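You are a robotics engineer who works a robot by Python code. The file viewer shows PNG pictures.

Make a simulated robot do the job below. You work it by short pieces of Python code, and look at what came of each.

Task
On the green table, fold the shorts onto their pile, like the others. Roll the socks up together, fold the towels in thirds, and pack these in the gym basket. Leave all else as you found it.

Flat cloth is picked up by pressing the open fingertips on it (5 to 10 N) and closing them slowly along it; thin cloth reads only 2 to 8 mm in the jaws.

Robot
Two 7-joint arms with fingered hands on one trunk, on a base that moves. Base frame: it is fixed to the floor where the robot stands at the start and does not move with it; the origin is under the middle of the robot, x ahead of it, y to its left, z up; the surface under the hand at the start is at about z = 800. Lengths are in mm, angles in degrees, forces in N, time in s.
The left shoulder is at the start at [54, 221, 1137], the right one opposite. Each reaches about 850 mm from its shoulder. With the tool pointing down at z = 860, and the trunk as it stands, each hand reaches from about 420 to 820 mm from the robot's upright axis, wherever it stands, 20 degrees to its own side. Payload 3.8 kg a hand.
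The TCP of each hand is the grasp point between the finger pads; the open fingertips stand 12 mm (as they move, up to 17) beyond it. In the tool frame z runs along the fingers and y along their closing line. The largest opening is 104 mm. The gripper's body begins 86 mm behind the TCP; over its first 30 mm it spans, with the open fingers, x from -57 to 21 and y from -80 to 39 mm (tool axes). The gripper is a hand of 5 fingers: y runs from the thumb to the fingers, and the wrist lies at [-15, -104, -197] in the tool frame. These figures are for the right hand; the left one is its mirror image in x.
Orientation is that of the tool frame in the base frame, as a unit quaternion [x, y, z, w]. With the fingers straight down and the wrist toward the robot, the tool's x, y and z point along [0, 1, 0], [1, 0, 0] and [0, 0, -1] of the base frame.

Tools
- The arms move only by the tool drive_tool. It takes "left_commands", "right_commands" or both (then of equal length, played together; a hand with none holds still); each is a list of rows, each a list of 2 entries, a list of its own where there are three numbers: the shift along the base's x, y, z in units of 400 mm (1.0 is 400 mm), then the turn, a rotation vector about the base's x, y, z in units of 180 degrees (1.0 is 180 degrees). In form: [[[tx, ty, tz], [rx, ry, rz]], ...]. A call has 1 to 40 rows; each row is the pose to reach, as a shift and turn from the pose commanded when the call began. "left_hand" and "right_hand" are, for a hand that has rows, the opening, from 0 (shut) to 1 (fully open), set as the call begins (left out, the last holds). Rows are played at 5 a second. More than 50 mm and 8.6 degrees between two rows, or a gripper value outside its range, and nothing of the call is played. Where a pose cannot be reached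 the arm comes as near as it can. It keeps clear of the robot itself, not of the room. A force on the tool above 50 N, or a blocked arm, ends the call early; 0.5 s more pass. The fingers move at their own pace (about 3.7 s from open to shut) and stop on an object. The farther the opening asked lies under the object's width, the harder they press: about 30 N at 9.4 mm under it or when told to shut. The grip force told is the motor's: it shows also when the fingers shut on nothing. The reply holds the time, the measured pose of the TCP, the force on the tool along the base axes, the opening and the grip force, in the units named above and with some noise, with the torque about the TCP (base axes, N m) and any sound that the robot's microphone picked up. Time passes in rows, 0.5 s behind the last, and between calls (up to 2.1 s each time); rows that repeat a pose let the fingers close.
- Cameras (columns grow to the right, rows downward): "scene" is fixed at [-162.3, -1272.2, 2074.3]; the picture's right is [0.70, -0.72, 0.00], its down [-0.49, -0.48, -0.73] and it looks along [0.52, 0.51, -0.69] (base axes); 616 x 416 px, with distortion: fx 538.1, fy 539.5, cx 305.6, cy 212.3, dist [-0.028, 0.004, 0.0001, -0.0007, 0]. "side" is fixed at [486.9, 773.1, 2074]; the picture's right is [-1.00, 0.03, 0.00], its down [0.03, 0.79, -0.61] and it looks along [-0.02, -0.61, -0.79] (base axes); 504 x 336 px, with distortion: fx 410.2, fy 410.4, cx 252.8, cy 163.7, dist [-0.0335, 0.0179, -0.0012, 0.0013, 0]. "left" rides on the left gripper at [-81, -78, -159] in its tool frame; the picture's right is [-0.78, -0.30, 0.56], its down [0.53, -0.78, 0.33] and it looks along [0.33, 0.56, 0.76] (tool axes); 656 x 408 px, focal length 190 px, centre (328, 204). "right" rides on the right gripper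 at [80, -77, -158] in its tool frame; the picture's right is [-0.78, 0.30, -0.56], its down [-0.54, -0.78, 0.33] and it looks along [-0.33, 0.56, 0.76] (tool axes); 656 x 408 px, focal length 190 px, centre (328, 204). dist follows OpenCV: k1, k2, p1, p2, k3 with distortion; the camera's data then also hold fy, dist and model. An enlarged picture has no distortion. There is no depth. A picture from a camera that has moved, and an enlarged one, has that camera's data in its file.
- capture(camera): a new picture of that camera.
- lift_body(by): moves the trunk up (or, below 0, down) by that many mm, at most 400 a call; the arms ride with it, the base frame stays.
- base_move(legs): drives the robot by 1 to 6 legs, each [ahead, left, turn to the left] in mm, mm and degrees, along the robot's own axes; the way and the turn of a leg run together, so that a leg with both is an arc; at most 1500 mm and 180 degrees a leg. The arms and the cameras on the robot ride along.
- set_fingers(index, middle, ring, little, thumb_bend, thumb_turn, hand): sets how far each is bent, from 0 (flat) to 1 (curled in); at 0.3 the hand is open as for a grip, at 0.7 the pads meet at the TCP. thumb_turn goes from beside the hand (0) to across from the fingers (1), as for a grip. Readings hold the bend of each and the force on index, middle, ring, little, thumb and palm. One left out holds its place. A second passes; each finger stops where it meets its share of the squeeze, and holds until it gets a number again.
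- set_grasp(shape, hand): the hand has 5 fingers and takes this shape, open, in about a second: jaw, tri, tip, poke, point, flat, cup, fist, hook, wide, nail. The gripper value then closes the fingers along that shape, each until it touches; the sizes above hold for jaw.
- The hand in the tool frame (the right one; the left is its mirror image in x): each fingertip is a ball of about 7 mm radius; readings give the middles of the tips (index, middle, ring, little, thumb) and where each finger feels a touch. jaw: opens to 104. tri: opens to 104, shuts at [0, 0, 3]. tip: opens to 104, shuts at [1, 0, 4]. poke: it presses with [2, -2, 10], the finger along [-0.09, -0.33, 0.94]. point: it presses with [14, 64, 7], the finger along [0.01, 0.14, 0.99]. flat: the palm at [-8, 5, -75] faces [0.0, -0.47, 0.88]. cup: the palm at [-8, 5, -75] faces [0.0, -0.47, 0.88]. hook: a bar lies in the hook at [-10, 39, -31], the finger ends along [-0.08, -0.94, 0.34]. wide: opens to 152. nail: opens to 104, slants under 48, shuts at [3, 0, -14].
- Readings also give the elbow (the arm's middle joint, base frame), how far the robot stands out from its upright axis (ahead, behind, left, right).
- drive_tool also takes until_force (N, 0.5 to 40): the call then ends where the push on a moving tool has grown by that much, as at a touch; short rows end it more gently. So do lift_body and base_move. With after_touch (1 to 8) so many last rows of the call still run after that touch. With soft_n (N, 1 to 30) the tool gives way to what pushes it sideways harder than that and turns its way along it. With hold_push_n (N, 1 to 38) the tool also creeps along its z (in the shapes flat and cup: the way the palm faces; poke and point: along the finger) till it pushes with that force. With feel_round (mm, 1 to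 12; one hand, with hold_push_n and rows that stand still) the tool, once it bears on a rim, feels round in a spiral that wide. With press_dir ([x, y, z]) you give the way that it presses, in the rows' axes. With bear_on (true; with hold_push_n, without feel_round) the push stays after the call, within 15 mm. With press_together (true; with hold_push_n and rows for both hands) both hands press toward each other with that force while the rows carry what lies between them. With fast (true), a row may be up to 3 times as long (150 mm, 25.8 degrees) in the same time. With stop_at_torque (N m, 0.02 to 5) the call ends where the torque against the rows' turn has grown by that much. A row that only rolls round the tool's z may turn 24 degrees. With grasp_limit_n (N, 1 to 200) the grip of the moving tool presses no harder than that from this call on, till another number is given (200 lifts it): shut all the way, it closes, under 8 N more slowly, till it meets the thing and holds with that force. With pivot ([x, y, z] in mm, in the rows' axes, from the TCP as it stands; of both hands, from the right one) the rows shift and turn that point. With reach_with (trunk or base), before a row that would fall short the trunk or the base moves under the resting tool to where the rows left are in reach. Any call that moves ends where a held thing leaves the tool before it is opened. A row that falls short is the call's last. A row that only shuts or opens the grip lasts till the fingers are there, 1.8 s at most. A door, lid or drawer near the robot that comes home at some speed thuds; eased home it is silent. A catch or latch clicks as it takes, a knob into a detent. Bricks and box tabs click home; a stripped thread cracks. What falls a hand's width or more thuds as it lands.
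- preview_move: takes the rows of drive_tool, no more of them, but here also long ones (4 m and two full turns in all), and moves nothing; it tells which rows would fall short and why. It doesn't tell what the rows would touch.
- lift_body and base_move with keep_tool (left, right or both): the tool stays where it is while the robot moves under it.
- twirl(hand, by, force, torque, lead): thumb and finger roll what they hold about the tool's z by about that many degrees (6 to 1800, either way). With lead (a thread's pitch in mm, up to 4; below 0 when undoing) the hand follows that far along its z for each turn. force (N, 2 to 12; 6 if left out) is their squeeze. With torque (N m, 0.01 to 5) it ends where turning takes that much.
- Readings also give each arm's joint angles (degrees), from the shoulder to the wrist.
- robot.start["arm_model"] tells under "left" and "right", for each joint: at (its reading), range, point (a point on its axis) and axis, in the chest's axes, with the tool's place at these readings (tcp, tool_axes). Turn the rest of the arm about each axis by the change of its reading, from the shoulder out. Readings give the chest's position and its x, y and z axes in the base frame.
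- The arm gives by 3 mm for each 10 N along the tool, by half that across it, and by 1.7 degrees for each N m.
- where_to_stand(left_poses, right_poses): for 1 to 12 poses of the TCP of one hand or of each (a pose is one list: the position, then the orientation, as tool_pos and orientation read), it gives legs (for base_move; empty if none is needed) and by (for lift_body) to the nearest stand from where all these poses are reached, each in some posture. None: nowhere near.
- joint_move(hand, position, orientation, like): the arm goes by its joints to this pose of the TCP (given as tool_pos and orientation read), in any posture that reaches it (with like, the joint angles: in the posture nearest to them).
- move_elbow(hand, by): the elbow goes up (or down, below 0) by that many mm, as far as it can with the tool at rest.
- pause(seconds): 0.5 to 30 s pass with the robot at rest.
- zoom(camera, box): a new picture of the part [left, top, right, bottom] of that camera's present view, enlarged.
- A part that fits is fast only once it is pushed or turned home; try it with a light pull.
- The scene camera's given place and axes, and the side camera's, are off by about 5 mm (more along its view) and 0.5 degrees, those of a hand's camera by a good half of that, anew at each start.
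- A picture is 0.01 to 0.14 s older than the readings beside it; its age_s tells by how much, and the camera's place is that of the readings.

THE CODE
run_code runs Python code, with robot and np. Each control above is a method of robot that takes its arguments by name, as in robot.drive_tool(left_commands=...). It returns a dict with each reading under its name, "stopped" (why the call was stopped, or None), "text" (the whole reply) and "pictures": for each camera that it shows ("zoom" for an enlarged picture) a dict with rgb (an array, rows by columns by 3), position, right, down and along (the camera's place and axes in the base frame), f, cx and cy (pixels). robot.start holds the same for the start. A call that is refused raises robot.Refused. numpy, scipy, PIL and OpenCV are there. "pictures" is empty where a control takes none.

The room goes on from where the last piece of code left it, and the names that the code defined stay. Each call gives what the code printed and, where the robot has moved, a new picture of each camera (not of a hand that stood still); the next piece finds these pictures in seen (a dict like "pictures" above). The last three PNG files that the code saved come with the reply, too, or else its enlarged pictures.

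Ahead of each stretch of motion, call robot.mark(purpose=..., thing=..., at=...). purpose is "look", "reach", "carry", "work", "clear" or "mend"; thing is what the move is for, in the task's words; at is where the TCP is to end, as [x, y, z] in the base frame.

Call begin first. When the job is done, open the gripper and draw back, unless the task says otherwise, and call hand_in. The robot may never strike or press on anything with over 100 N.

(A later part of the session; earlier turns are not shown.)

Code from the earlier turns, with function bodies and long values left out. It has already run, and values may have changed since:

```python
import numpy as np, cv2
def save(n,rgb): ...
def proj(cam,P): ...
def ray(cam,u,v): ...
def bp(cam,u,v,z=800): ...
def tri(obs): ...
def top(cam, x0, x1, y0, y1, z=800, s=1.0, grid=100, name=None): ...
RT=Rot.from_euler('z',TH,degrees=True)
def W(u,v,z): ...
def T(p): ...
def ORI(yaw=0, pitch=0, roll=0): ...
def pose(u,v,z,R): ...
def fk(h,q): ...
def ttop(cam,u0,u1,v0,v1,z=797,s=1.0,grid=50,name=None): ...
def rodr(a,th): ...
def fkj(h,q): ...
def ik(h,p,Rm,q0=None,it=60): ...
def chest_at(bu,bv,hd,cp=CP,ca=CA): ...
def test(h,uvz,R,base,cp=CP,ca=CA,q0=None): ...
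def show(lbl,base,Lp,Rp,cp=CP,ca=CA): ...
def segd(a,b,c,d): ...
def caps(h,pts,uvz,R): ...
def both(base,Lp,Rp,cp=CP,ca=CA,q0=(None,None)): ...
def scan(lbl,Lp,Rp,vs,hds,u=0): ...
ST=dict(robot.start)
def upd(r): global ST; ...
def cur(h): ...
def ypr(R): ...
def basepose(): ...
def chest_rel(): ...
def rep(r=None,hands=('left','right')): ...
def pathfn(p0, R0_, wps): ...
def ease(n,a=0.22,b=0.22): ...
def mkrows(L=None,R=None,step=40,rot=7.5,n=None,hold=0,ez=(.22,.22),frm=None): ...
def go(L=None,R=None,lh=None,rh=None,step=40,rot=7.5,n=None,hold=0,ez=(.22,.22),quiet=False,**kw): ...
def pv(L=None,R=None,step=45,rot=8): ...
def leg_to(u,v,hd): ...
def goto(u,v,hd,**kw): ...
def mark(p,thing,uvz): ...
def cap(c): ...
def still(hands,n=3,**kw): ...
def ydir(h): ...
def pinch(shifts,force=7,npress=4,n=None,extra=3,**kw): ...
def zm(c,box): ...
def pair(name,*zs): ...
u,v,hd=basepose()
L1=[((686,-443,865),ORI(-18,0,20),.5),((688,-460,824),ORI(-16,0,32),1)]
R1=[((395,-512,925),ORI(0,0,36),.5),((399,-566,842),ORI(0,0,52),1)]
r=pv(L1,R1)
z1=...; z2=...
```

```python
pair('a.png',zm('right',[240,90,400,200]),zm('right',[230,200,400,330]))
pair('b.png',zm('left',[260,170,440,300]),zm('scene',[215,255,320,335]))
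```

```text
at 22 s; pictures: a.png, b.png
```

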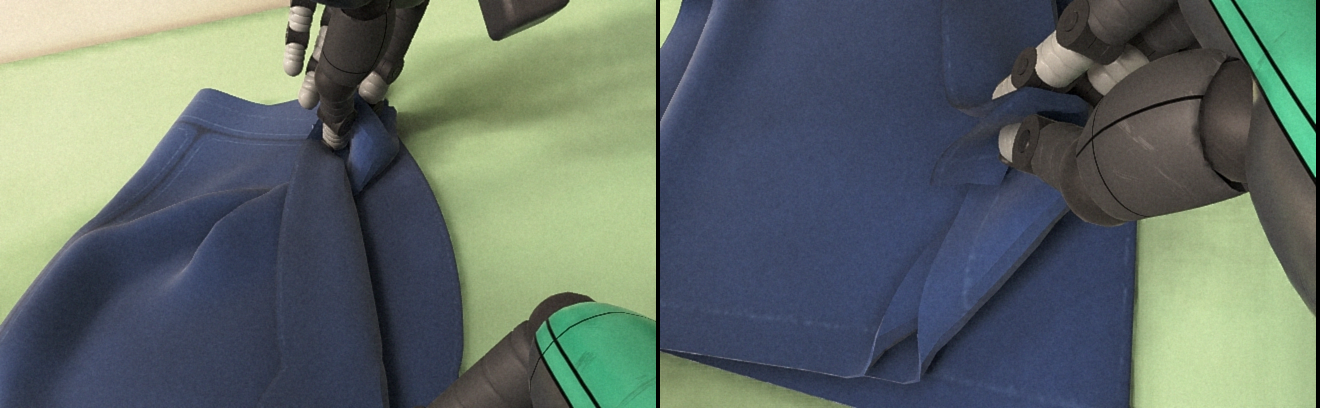

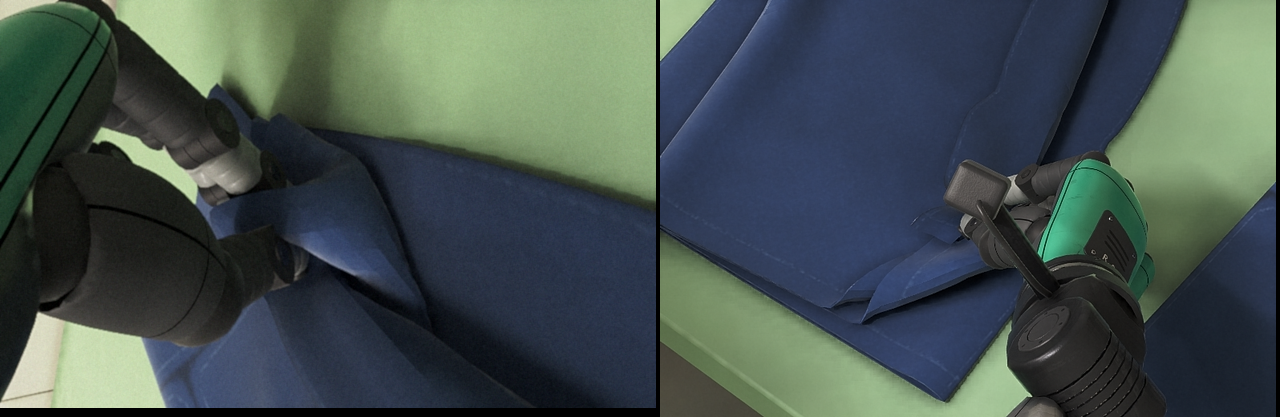

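```python
mark('clear','shorts',(690,-465,880))
go([((690,-460,830),ORI(-16,0,32),.55),((690,-462,880),ORI(-16,0,20),1)],[((397,-565,846),ORI(0,0,52),.55),((395,-580,895),ORI(0,0,38),1)],lh=0.6,rh=0.6,n=12,ez=(0,.2))
z1=zm('scene',[170,170,350,345]); z2=zm('side',[150,70,310,180])
pair('a.png',z1,z2)
pair('b.png',ttop(z1,250,850,-650,-150,z=804,s=1.2),ttop(z2,250,850,-650,-150,z=804,s=1.2))
```

```text
left [ 690.6 -460.5  877.7] ypr [-16.2  -0.4  20.2] F [ 0.2 -0.1  0.4] gap 62.8 gf 0.0 ff [0.0, 0.0, 0.1, 0.1, 0.1, 0.0] q [ 68  12 -42  61   4 -87  32] elb [ 395. -215. 1007.]
right [ 394.9 -580.5  894.5] ypr [-0.7 -0.9 38.1] F [ 0.   0.4 -0.3] gap 63.2 gf 0.0 ff [0.1, 0.0, 0.1, 0.1, 0.0, 0.1] q [ 45  40 -37 102  81 -64  18] elb [ -27. -728.  962.]
t 25.7 base [  -6.6 -279.   -30.6] chest [  13.2   -0.9 1142.6] snd []
at 26 s; pictures: scene, right, left, side, a.png, b.png
```

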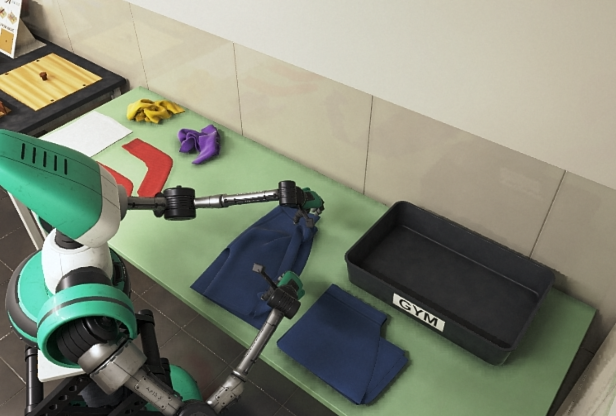

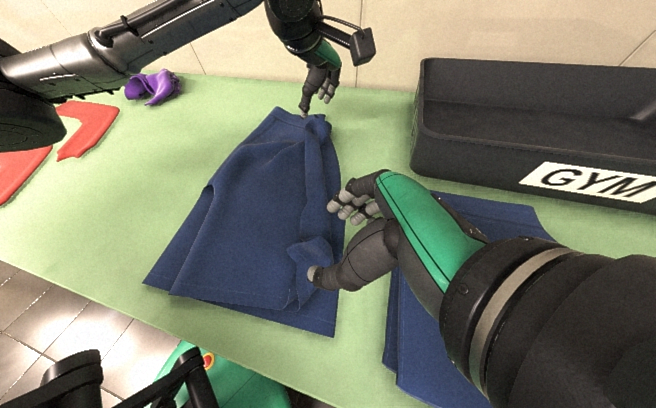

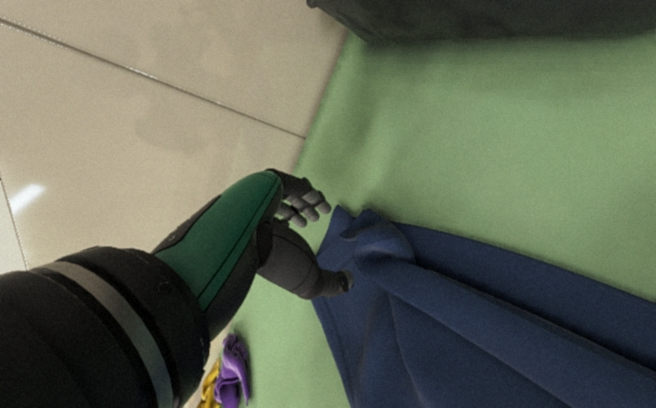

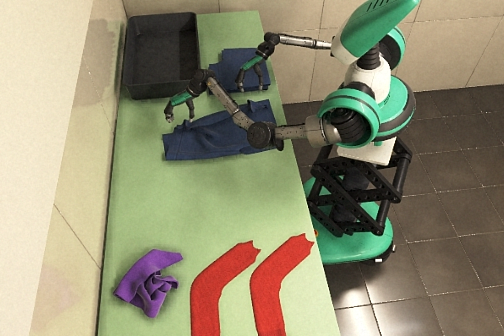

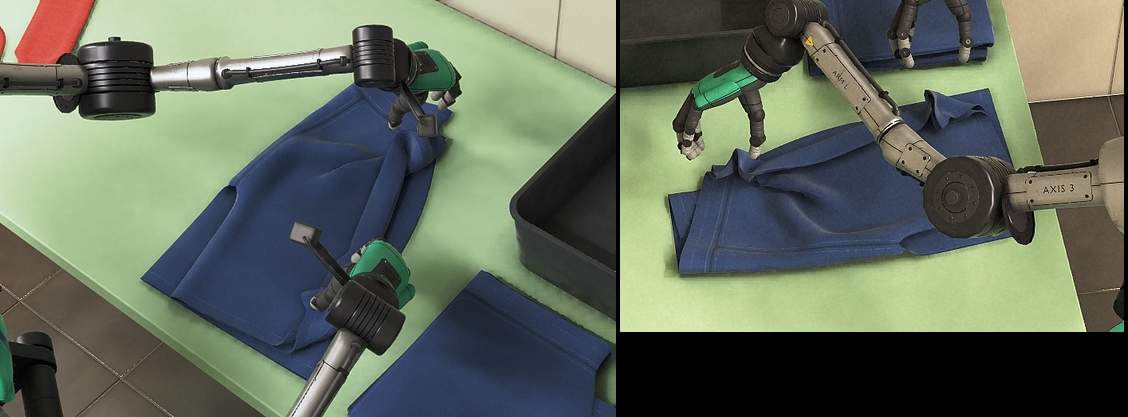

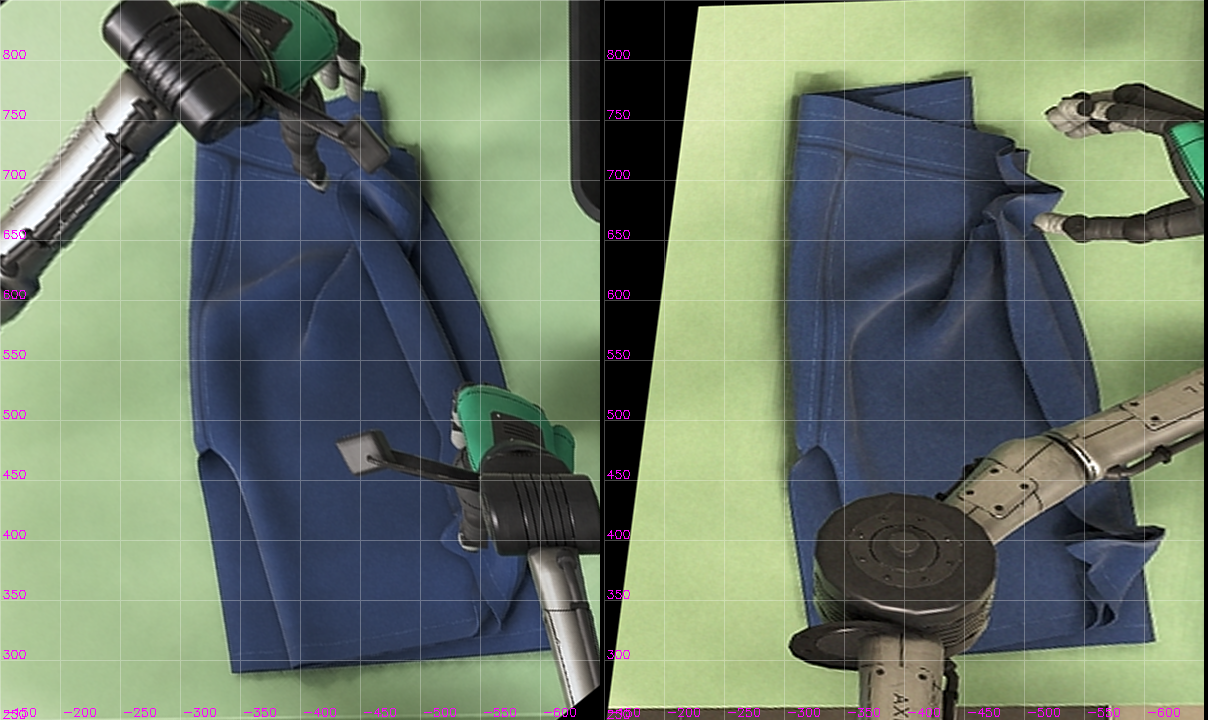

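```python
Ya=zm('left',[310,185,450,285]); Yb=zm('right',[270,100,360,165])
Yc=zm('right',[255,220,365,335]); Yd=zm('side',[235,88,290,128]); Ye=zm('side',[158,105,222,150])
pair('a.png',Ya,Yb); pair('b.png',Yc,Yd); pair('c.png',Ye,ttop(cap('right'),270,820,-650,-250,z=808,s=1.3))
```

```text
at 26 s; pictures: a.png, b.png, c.png
```

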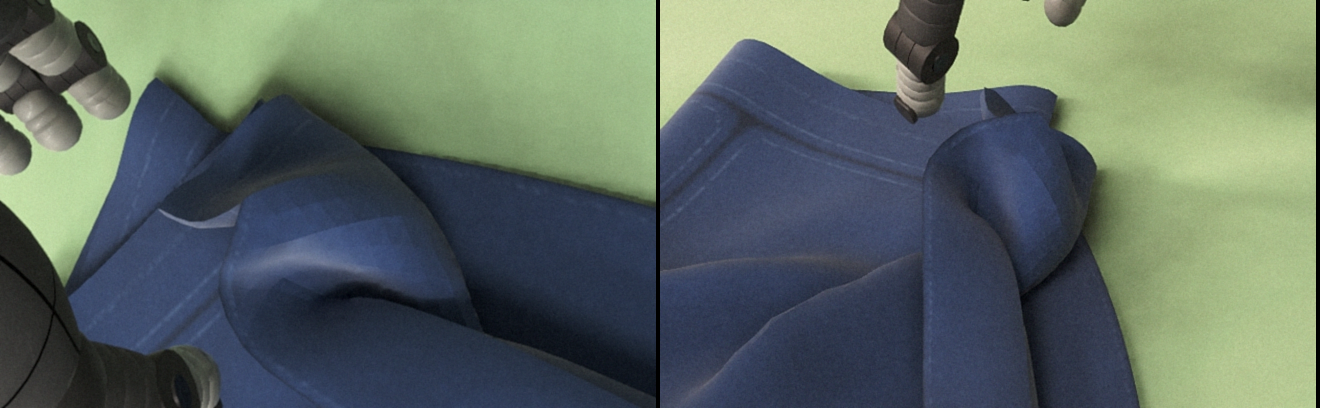

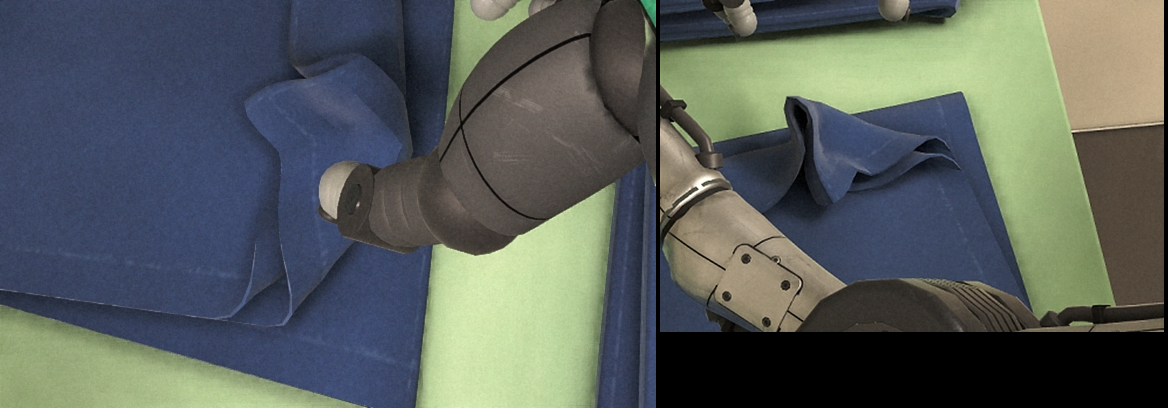

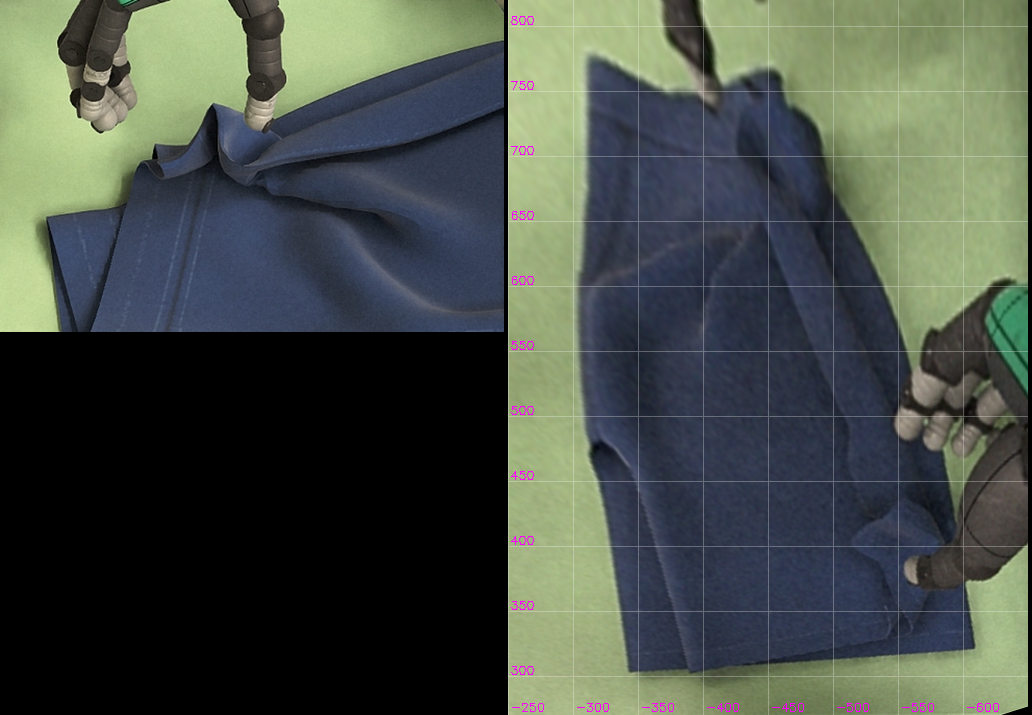

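```python
def trit(n,o):
    P=tri(o); print(n,T(P),[np.round(proj(c,P)-[u,v],1) for c,u,v in o]); return T(P)
trit('C',[(Yc,245,103),(Yd,172,205)]);trit('k',[(Yc,277,152),(Yd,195,172)]);trit('A',[(Yc,357,55),(Yd,135,98)]);trit('E',[(Yc,283,326),(Yd,290,160)])
trit('lowerhem',[(Yc,413,410),(Yd,302,92)])
trit('Wc',[(Ya,160,210),(Yb,326,88),(Ye,152,177)]);trit('Wapex',[(Ya,285,97),(Ye,213,104)]);trit('Wlow',[(Ya,157,78),(Yb,396,95),(Ye,47,217)]); trit('Wseam',[(Ya,222,285),(Yb,266,165),(Ye,237,180)])
Yf=zm('scene',[262,195,332,250]); Yg=zm('side',[160,110,200,140])
pair('a.png',Yf,Yg)
```

```text
C [ 398.  -518.5  818.7] [array([-1.5,  2.1]), array([-2. , -0.5])]
k [ 383.2 -538.9  820.6] [array([-1.3,  2. ]), array([-1.8, -0.3])]
A [ 412.6 -562.7  855.1] [array([-3.7,  4.9]), array([-4. , -1.6])]
E [ 330.8 -559.2  802.9] [array([-3.1,  5.8]), array([-3.9, -0.2])]
lowerhem [ 318.9 -608.6  804.4] [array([-5.7, 13.6]), array([-7.7, -0.3])]
Wc [ 719.5 -445.6  836.4] [array([  9.6, -14.4]), array([ -9. , -11.7]), array([4.5, 2.9])]
Wapex [ 691.2 -498.2  843.2] [array([13.3, 18.9]), array([-9.3, -5.3])]
Wlow [ 783.4 -453.6  801.5] [array([ 9.3, -5.8]), array([ -1.8, -14.4]), array([4.1, 5.3])]
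Wseam [ 678.7 -442.3  832.1] [array([24.1, 18.8]), array([  5. , -18.8]), array([-5.5,  2.5])]
at 26 s; pictures: a.png
```

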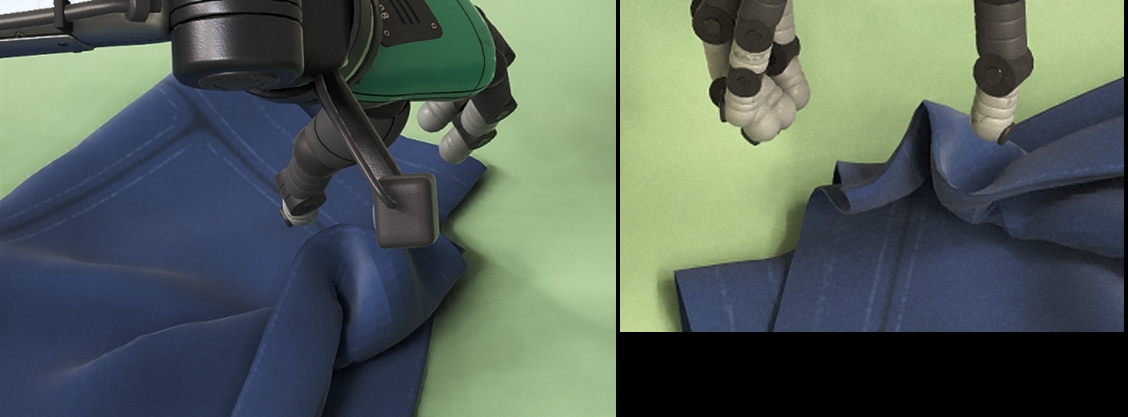

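```python
trit('farfoot',[(Yc,303,77),(Yd,143,170)])
mark('mend','shorts',(715,-450,836))
for h in ('left','right'):
    r=upd(robot.set_grasp(shape='tip',hand=h)); print(h,ST[h+'_fingertips'],ST[h+'_bend'],ST[h+'_finger_gap'])
rep(r)
```

```text
farfoot [ 411.2 -538.7  826.2] [array([-2.5,  3.4]), array([-3.1, -1. ])]
left [[0.1, 55.8, 2.8], [9.4, -2.4, -45.4], [24.7, -6.5, -53.4], [37.3, -9.0, -55.8], [-0.7, -59.0, 1.5]] [0.31, 0.92, 0.93, 0.92, 0.34, 0.98] 96.0
right [[0.0, 58.0, 2.3], [-8.9, -3.2, -43.2], [-25.4, -7.3, -52.5], [-37.3, -8.8, -57.8], [0.1, -59.1, 0.6]] [0.32, 0.91, 0.94, 0.93, 0.35, 0.98] 90.0
left [ 690.6 -460.5  877.6] ypr [-16.2  -0.4  20.2] F [ 0.3 -0.1  0.4] gap 94.8 gf 0.0 ff [0.1, 0.0, 0.0, 0.1, 0.1, 0.0] q [ 68  12 -42  61   4 -87  32] elb [ 395. -215. 1007.]
right [ 394.9 -580.5  894.6] ypr [-0.7 -0.9 38.1] F [-0.3  0.2 -0.1] gap 90.0 gf 0.0 ff [0.0, 0.0, 0.0, 0.0, 0.0, 0.0] q [ 45  40 -37 102  81 -64  18] elb [ -27. -728.  962.]
t 27.6 base [  -6.6 -279.   -30.6] chest [  13.2   -0.9 1142.6] snd []
at 28 s; pictures: scene, right, left, side
```

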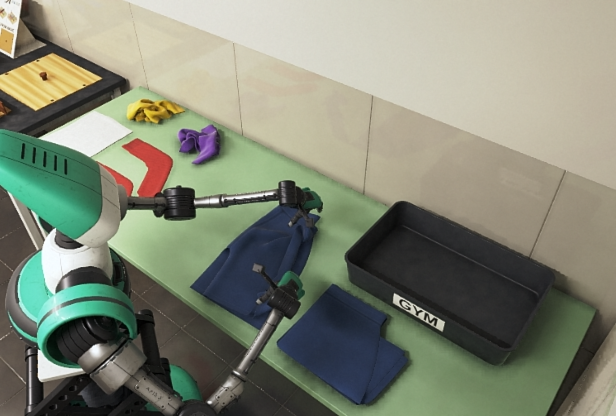

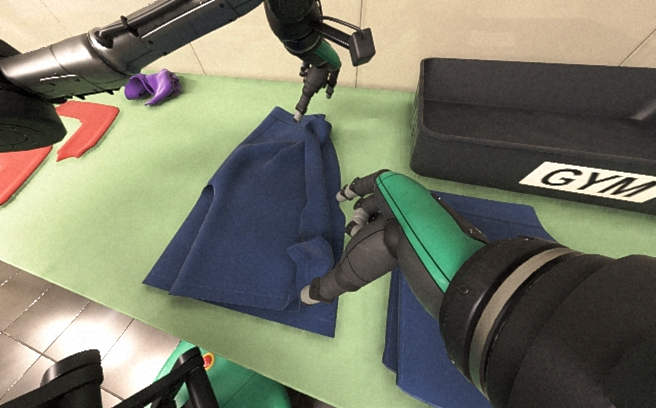

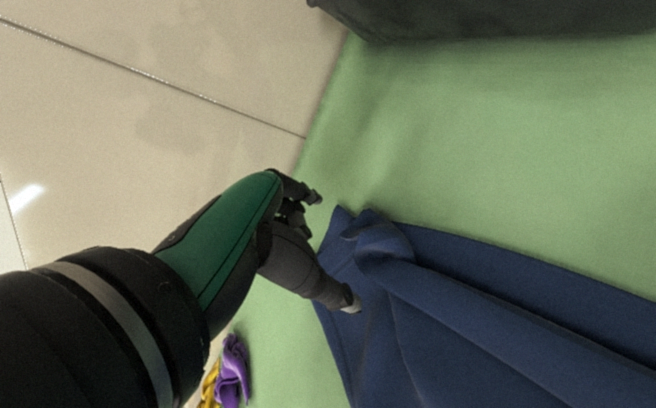

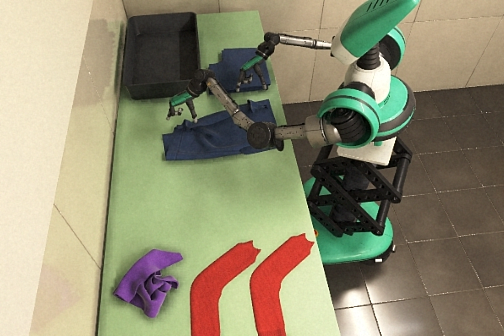

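```python
def zdir(R): return (RT.inv()*R).apply([0,0,1])
OL=ORI(-5,0,-35); OR_=ORI(20,0,-28)
gl=np.array([714,-453,830.]); gr=np.array([394,-528,822.])
hl=gl-32*zdir(OL); hr=gr-32*zdir(OR_)
print(hl,hr,both(basepose(),(gl,OL),(gr,OR_)))
L1=[((700,-445,890),ORI(-10,0,-8),.5),(hl,OL,1)]; R1=[((394,-545,895),ORI(10,0,5),.5),(hr,OR_,1)]
r=pv(L1+[(gl,OL,1.3)],R1+[(gr,OR_,1.3)]) if False else pv([(hl,OL),(gl,OL)],[(hr,OR_),(gr,OR_)])
if 'every row' in r['text']:
    mark('mend','shorts',hl)
    go(L1,R1,lh=0.3,rh=0.33,n=13)
    print(ST['left_fingertips'],ST['right_fingertips'])
    Ya=zm('left',[280,190,420,290]); Yc=zm('right',[250,195,390,295]); Yd=zm('side',[235,88,290,128]); Ye=zm('side',[158,105,222,150])
    pair('a.png',Ya,Yc); pair('b.png',Ye,Yd)
```

```text
[ 715.6 -434.7  856.2] [ 388.9 -513.9  850.3] (48, 25, 223)
preview 12 rows: every row is in reach
left fingertips at the last pose, as now bent (base frame): [[809.0, -385.0, 828.0], [749.0, -349.0, 864.0], [746.0, -331.0, 862.0], [745.0, -319.0, 860.0], [694.0, -385.0, 829.0]]
right fingertips at the last pose, as now bent (base frame): [[494.0, -464.0, 820.0], [432.0, -477.0, 868.0], [433.0, -488.0, 882.0], [435.0, -495.0, 893.0], [388.0, -515.0, 821.0]]
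left [ 715.4 -434.6  856.4] ypr [ -4.7   0.  -35.2] F [0.2 0.6 0.7] gap 32.0 gf 0.0 ff [0.0, 0.0, 0.0, 0.0, 0.0, 0.1] q [ 43  22 -11  78  30 -60  43] elb [ 357. -121.  927.]
right [ 388.9 -513.9  850.3] ypr [ 20.5  -0.2 -28.3] F [0.2 0.3 0.2] gap 34.0 gf 0.1 ff [0.0, 0.1, 0.1, 0.0, 0.1, 0.1] q [ 59  31 -72 122  19 -81  19] elb [  41. -711.  972.]
t 32.7 base [  -6.6 -279.   -30.6] chest [  13.3   -0.7 1142.3] snd []
[[-1.4, 23.5, 4.4], [8.8, -4.3, -47.1], [25.3, -6.7, -54.8], [36.0, -9.2, -61.9], [-0.1, -24.1, 3.0]] [[0.3, 23.9, 3.3], [-9.2, -3.7, -47.4], [-25.1, -6.9, -55.1], [-35.7, -8.0, -62.1], [0.2, -26.0, 4.1]]
at 33 s; pictures: scene, right, left, side, a.png, b.png
```

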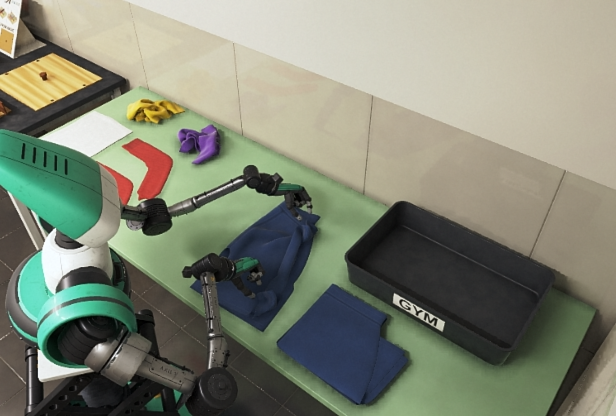

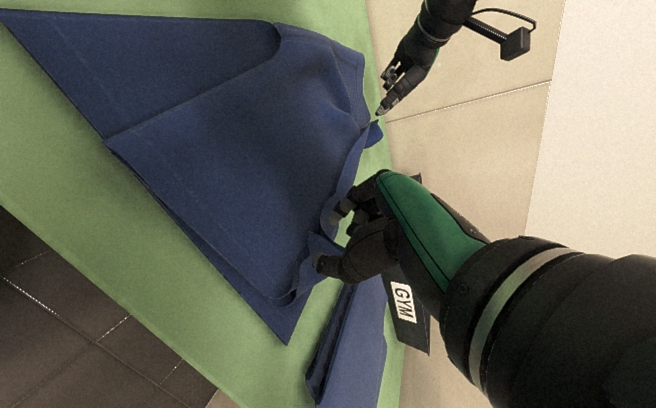

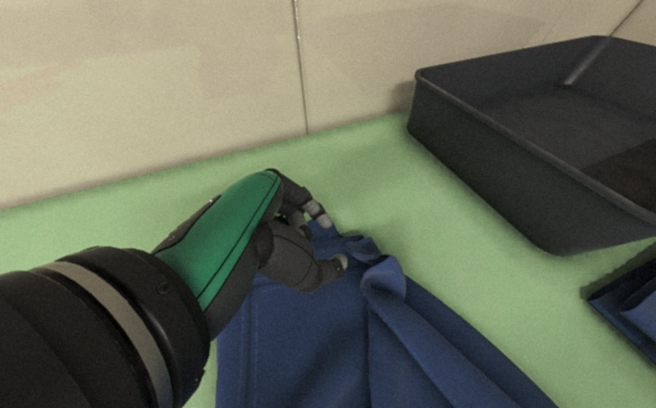

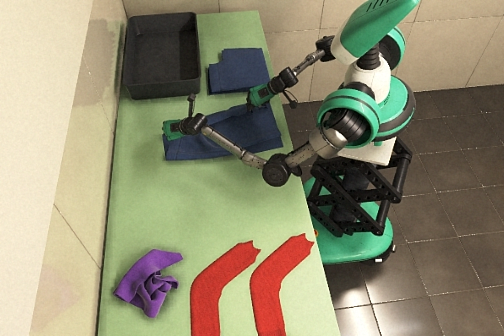

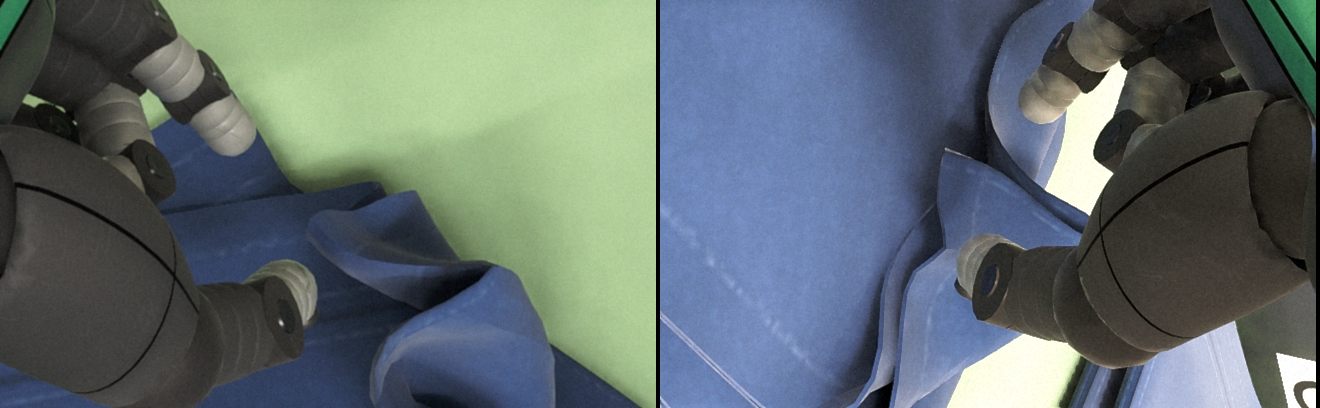

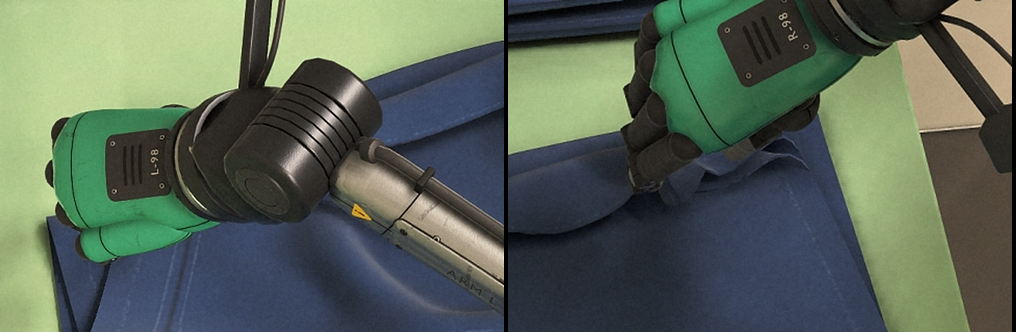

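```python
def near(cam,u,v,P):
    d=ray(cam,u,v); t=(W(*P)-cam['position'])@d; return T(cam['position']+t*d)
print('C',near(Yc,286,149,(398,-518,819)),proj(Yc,W(398,-518,819)),'k',near(Yc,284,248,(383,-539,821)),proj(Yc,W(383,-539,821)))
print('Wc',near(Ya,308,228,(719,-446,836)),proj(Ya,W(719,-446,836)),'apex',near(Ya,490,265,(697,-460,860)),proj(Ya,W(697,-460,860)),proj(Ya,W(691,-498,843)),'seam2',near(Ya,372,380,(679,-442,832)),proj(Ya,W(679,-442,832)))
def tips(h,p=None,R=None):
    if p is None: p,R=cur(h)
    return np.array(p)+(RT.inv()*R).apply(np.array(ST[h+'_fingertips']))
def draw(cam,pts,col=(255,0,0)):
    im=np.ascontiguousarray(cam['rgb']).copy()
    for p in pts:
        P=W(*p); uv=proj(cam,P); rr=7*cam['f']/((P-cam['position'])@cam['along'])
        cv2.circle(im,(int(uv[0]),int(uv[1])),int(rr),col,1)
    return im
pair('a.png',draw(Ya,list(tips('left')[[0,4]])+list(tips('left',gl,OL)[[0,4]])),draw(Yc,list(tips('right')[[0,4]])+list(tips('right',gr,OR_)[[0,4]])))
import glob; print(sorted(glob.glob('*.png'))[-30:])
```

```text
C [ 402.3 -515.9  821.8] [272.7 164.3] k [ 386.2 -537.3  822.3] [276.4 260.7]
Wc [ 712.4 -450.4  834.6] [283.7 210.5] apex [ 678.4 -477.6  863.6] [379.1 227.1] [510.1 221.5] seam2 [ 671.3 -448.7  832.4] [333.5 360.8]
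['a.png', 'b.png', 'c.png']
at 33 s; pictures: a.png
```

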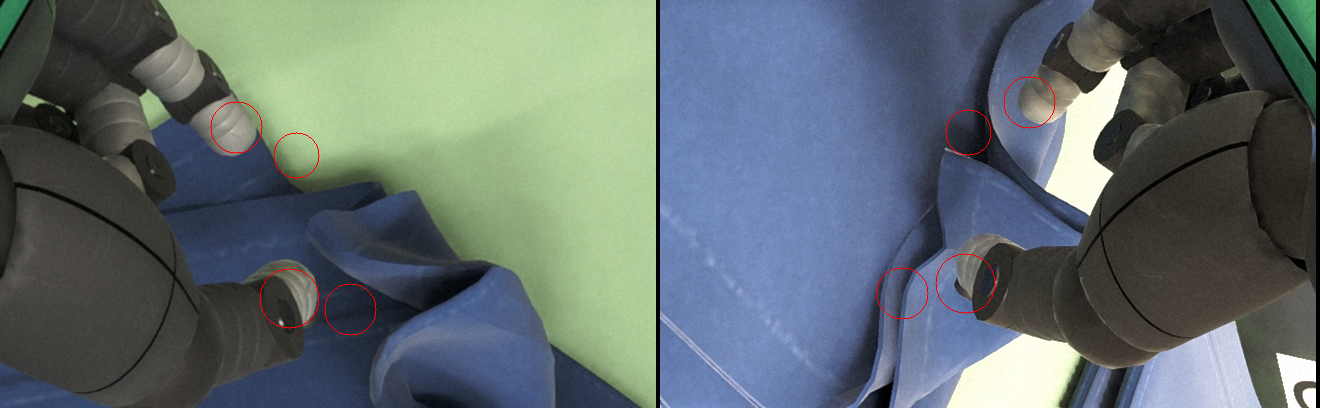

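```python
gl=np.array([710,-460,829.]); gr=np.array([398,-528,822.])
mark('mend','shorts',gl)
go([(gl,OL)],[(gr,OR_)],step=9)
r=still(['left','right'],6,left_hand=0.,right_hand=0.); rep(r)
print(ST['left_fingertips'],ST['right_fingertips'])
Ya=zm('left',[280,190,420,290]); Yc=zm('right',[250,195,390,295])
pair('a.png',Ya,Yc)
```

```text
left [ 710.2 -459.8  829.1] ypr [ -5.2   0.  -35.2] F [-0.3  0.   0.5] gap 32.0 gf 0.0 ff [0.0, 0.0, 0.1, 0.0, 0.0, 0.0] q [ 44  18 -13  73  28 -56  43] elb [ 353. -137.  925.]
right [ 397.3 -527.9  821.7] ypr [ 19.9   0.2 -28. ] F [-0.1  0.3  0.2] gap 34.0 gf 0.0 ff [0.0, 0.0, 0.0, 0.1, 0.0, 0.0] q [ 57  32 -74 118  17 -75  20] elb [  31. -712.  970.]
t 34.3 base [  -6.6 -279.   -30.6] chest [  13.    -0.8 1143.4] snd []
left [ 710.1 -459.7  829.1] ypr [ -5.2   0.  -35.2] F [0.  0.3 0.4] gap 0.0 gf 30.3 ff [0.0, 0.0, 0.0, 0.1, 0.1, 0.1] q [ 44  18 -13  73  28 -56  43] elb [ 353. -137.  925.]
right [ 397.5 -528.   821.3] ypr [ 19.9   0.2 -28. ] F [ 0.1 -0.   0.3] gap 0.0 gf 30.4 ff [0.0, 0.0, 0.0, 0.1, 0.0, 0.0] q [ 57  32 -74 118  17 -75  20] elb [  31. -712.  970.]
t 40.5 base [  -6.6 -279.   -30.6] chest [  12.9   -0.9 1143.4] snd []
[[-6.1, -17.7, -5.7], [9.0, 3.6, -52.3], [25.0, -4.1, -64.1], [37.2, -6.2, -70.2], [7.9, 10.8, -1.4]] [[1.5, 3.8, 4.9], [-9.5, -2.3, -59.1], [-25.0, -3.9, -63.9], [-36.5, -5.3, -71.0], [-0.5, -8.9, 4.6]]
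at 41 s; pictures: scene, right, left, side, a.png
```

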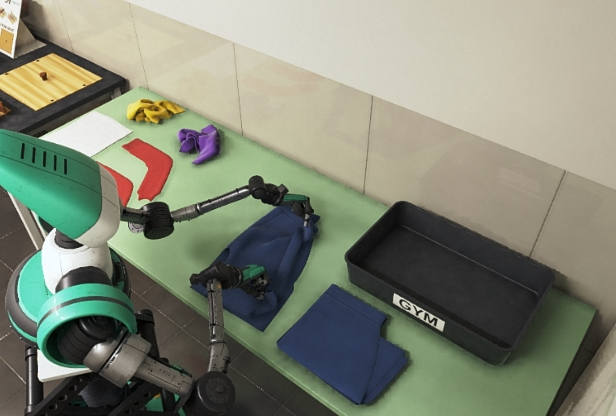

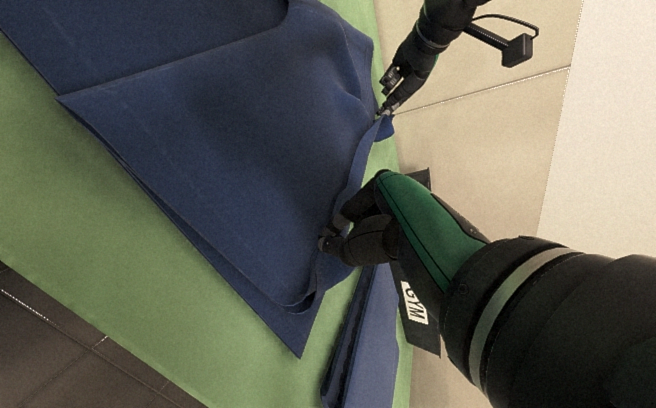

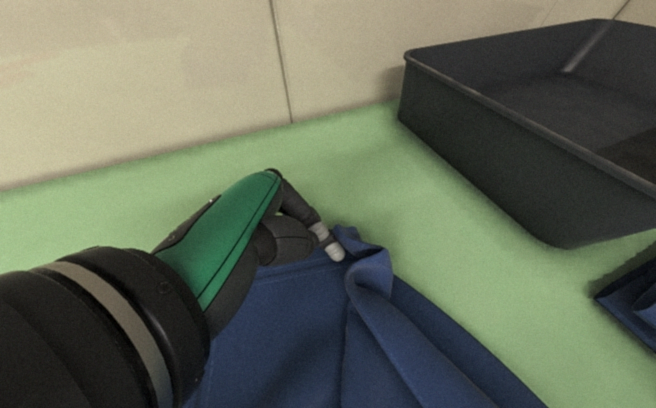

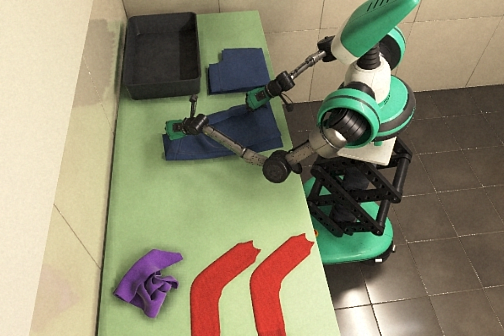

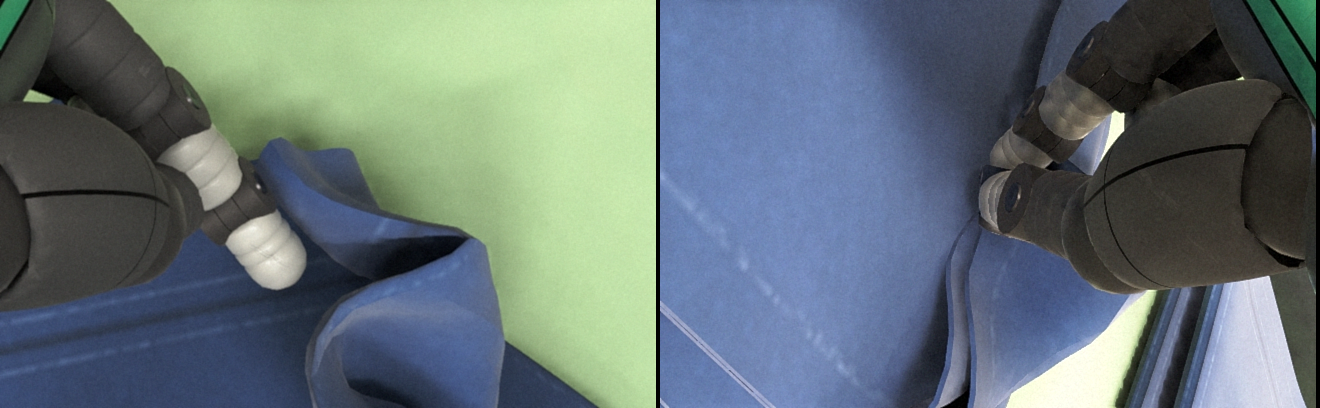

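```python
r=still(['left'],5,left_hand=0.33); rep(r,['left'])
print(ST['left_fingertips'])
Ya=zm('left',[280,190,420,290]); Yb=zm('right',[345,85,420,150])
pair('a.png',Ya,Yb)
```

```text
left [ 710.1 -459.7  829.1] ypr [ -5.2   0.  -35.2] F [0.2 0.1 0.4] gap 35.2 gf 0.1 ff [0.0, 0.0, 0.0, 0.1, 0.0, 0.0] q [ 44  18 -13  73  28 -56  43] elb [ 353. -137.  925.]
t 44.6 base [  -6.6 -279.   -30.6] chest [  12.9   -0.9 1143.4] snd []
[[-0.1, 23.6, 4.3], [8.2, -2.4, -46.6], [24.4, -6.9, -55.1], [36.3, -7.9, -62.4], [-0.6, -26.8, 3.2]]
at 45 s; pictures: scene, left, side, a.png
```

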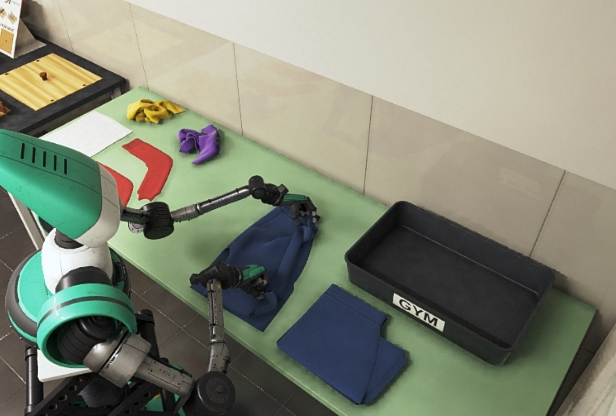

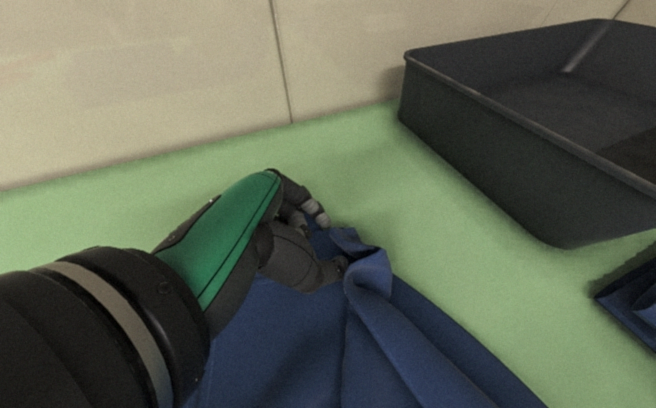

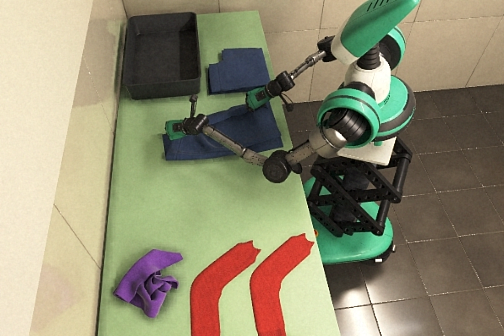

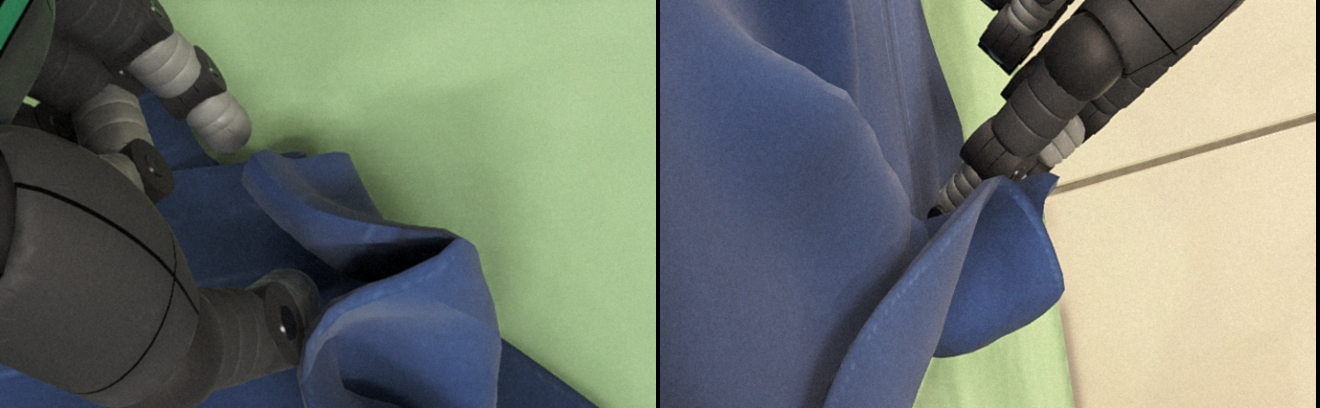

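```python
trit('Wc',[(Ya,250,160),(Yb,398,178)]);trit('Wc2',[(Ya,348,155),(Yb,398,178)]);trit('apex',[(Ya,470,240),(Yb,402,290)]);trit('thumb',[(Ya,285,300),(Yb,277,205)]); print(tips('left')[[0,4]])
Yf=zm('scene',[280,190,330,235]); Ye=zm('side',[158,105,222,150])
pair('a.png',draw(Yf,tips('left')[[0,4]]),draw(Yb,tips('left')[[0,4]]))
```

```text
Wc [ 712.5 -462.2  848. ] [array([ 6.6, -2.5]), array([-1.6, -5.1])]
Wc2 [ 702.2 -471.1  852.6] [array([-35.7,  17.3]), array([12.5, 25.3])]
apex [ 675.7 -493.2  851.6] [array([-7.1,  3.1]), array([2.6, 4.5])]
thumb [ 689.4 -459.9  815. ] [array([-1.7,  0.7]), array([0.4, 1.4])]
[[ 733.4 -464.4  825.7]
 [ 683.2 -459.6  826.8]]
at 45 s; pictures: a.png
```

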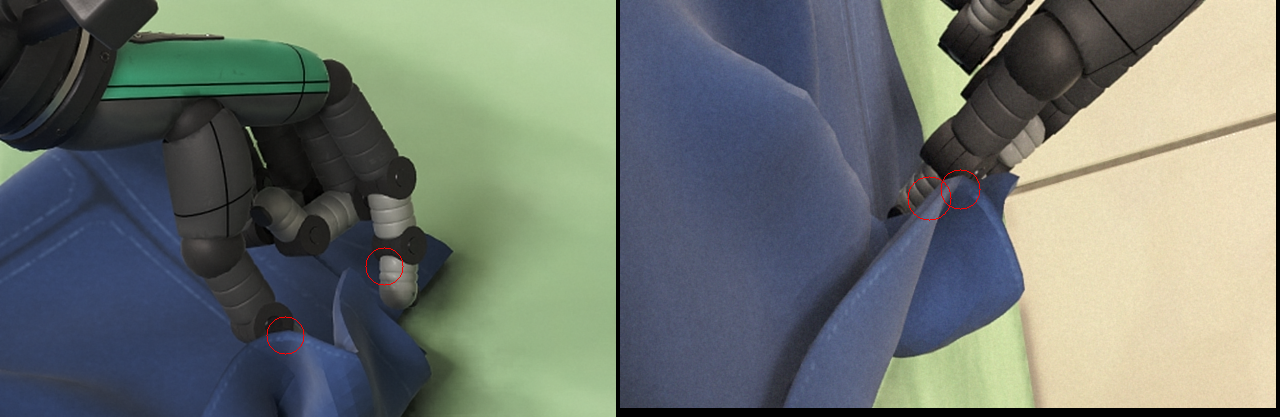

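```python
gl=np.array([710,-468,838.])
mark('mend','shorts',gl)
go([(gl,OL)],None,step=7,quiet=True)
r=still(['left'],2,left_hand=0.,grasp_limit_n=9); rep(r,['left'])
print(ST['left_fingertips'])
Ya=zm('left',[280,190,420,290]); Yf=zm('scene',[280,190,330,235])
pair('a.png',Ya,Yf)
```

```text
left [ 709.9 -468.6  838.1] ypr [ -5.2   0.  -35.2] F [-0.1  0.4  0.5] gap 0.0 gf 9.4 ff [0.1, 0.0, 0.0, 0.1, 0.0, 0.0] q [ 45  18 -13  73  27 -57  44] elb [ 355. -143.  928.]
t 50.9 base [  -6.6 -279.   -30.6] chest [  12.9   -0.9 1143.4] snd []
[[-2.4, 5.1, 4.5], [9.0, -1.8, -59.5], [25.5, -4.4, -64.9], [36.6, -6.1, -70.0], [1.1, -4.5, 4.4]]
at 51 s; pictures: scene, left, side, a.png
```

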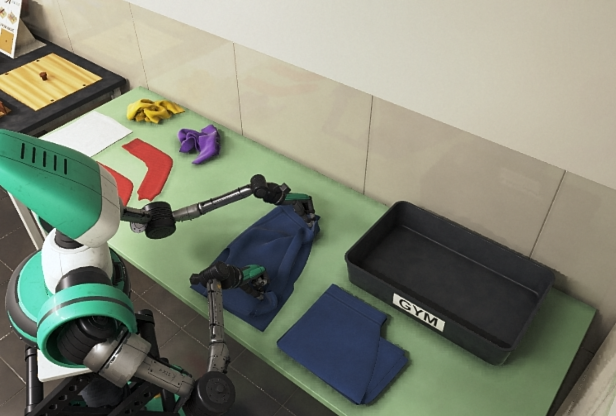

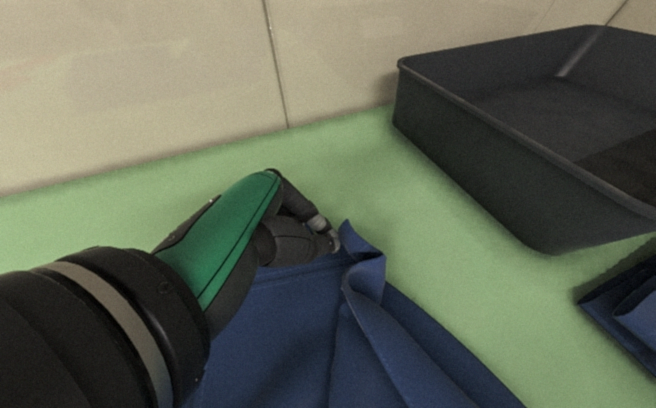

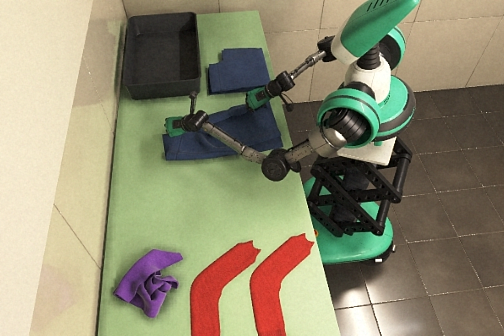

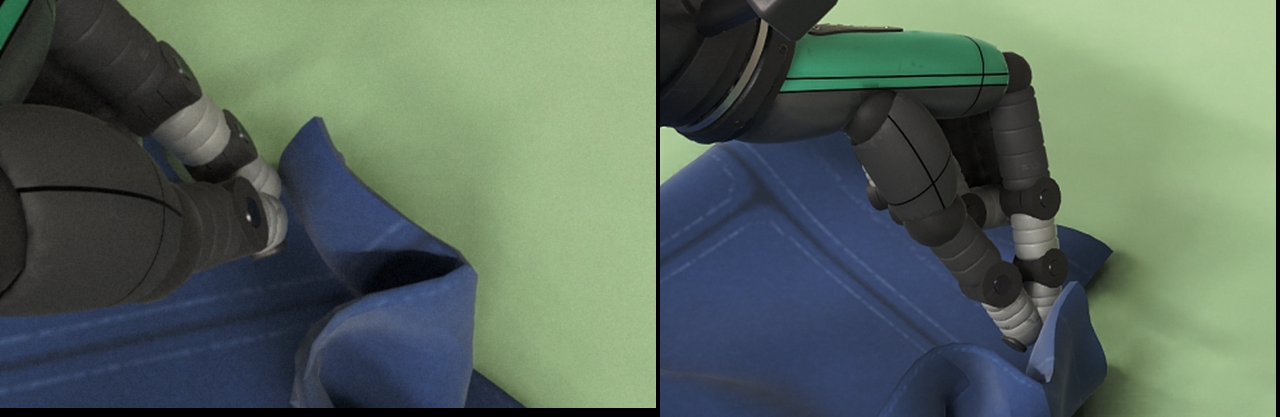

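```python
# correct the scene zoom by the fingertip offset seen in it
off=np.array([362,322])-proj(Yf,W(*tips('left')[4])); print(off)
Wc=trit('Wc',[(Ya,316,118),(Yf,412-off[0],282-off[1])])
trit('trough',[(Ya,335,265),(Yf,378-off[0],378-off[1])])
trit('apex',[(Ya,465,258),(Yf,425-off[0],405-off[1])])
for yaw in (-45,-60,-75):
    print(yaw,[both(basepose(),(p,ORI(yaw)),(q,o)) for p,q,o in (((712,-478,842),gr,OR_),((755,-270,990),(335,-330,1040),ORI(10,0,-5)),((760,-435,830),(335,-590,830),ORI(0,0,45)))])
```

```text
[14.7 22.2]
Wc [ 713.4 -486.8  859.3] [array([0.6, 6.4]), array([ 2.8, -3.1])]
trough [ 693.2 -485.2  824.1] [array([ 0.4, -4.9]), array([-3.3,  1.6])]
apex [ 681.3 -513.   836. ] [array([  0.3, -14.9]), array([-8.8,  5.2])]
-45 [(45, 26, 173), (39, 22, 92), (38, 40, 327)]
-60 [(44, 26, 181), (37, 22, 89), (21, 40, 338)]
-75 [(30, 26, 197), (31, 22, 85), None]
at 51 s; pictures: none, as the robot has not moved
```

```python
OL=ORI(-60)
mark('mend','shorts',(709,-487,845))
go([((708,-458,862),ORI(-12,0,-30),.3),((709,-487,892),OL,1)],None,lh=0.5,quiet=True)
upd(robot.set_grasp(shape='tri',hand='left'))
Ya=zm('left',[270,190,430,310]); print(ST['left_fingertips'])
print(near(Ya,*proj(Ya,W(*Wc)),Wc))
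gl=np.array([709,-487,845.])
pair('a.png',draw(Ya,[Wc,gl]),draw(zm('scene',[280,190,330,235]),[Wc,gl]))
```

```text
[[-8.0, 54.8, 3.5], [11.3, 54.7, 4.3], [25.2, -7.0, -56.1], [36.7, -8.0, -61.3], [0.4, -59.9, 1.7]]
[ 713.4 -486.8  859.3]
at 55 s; pictures: scene, left, side, a.png
```

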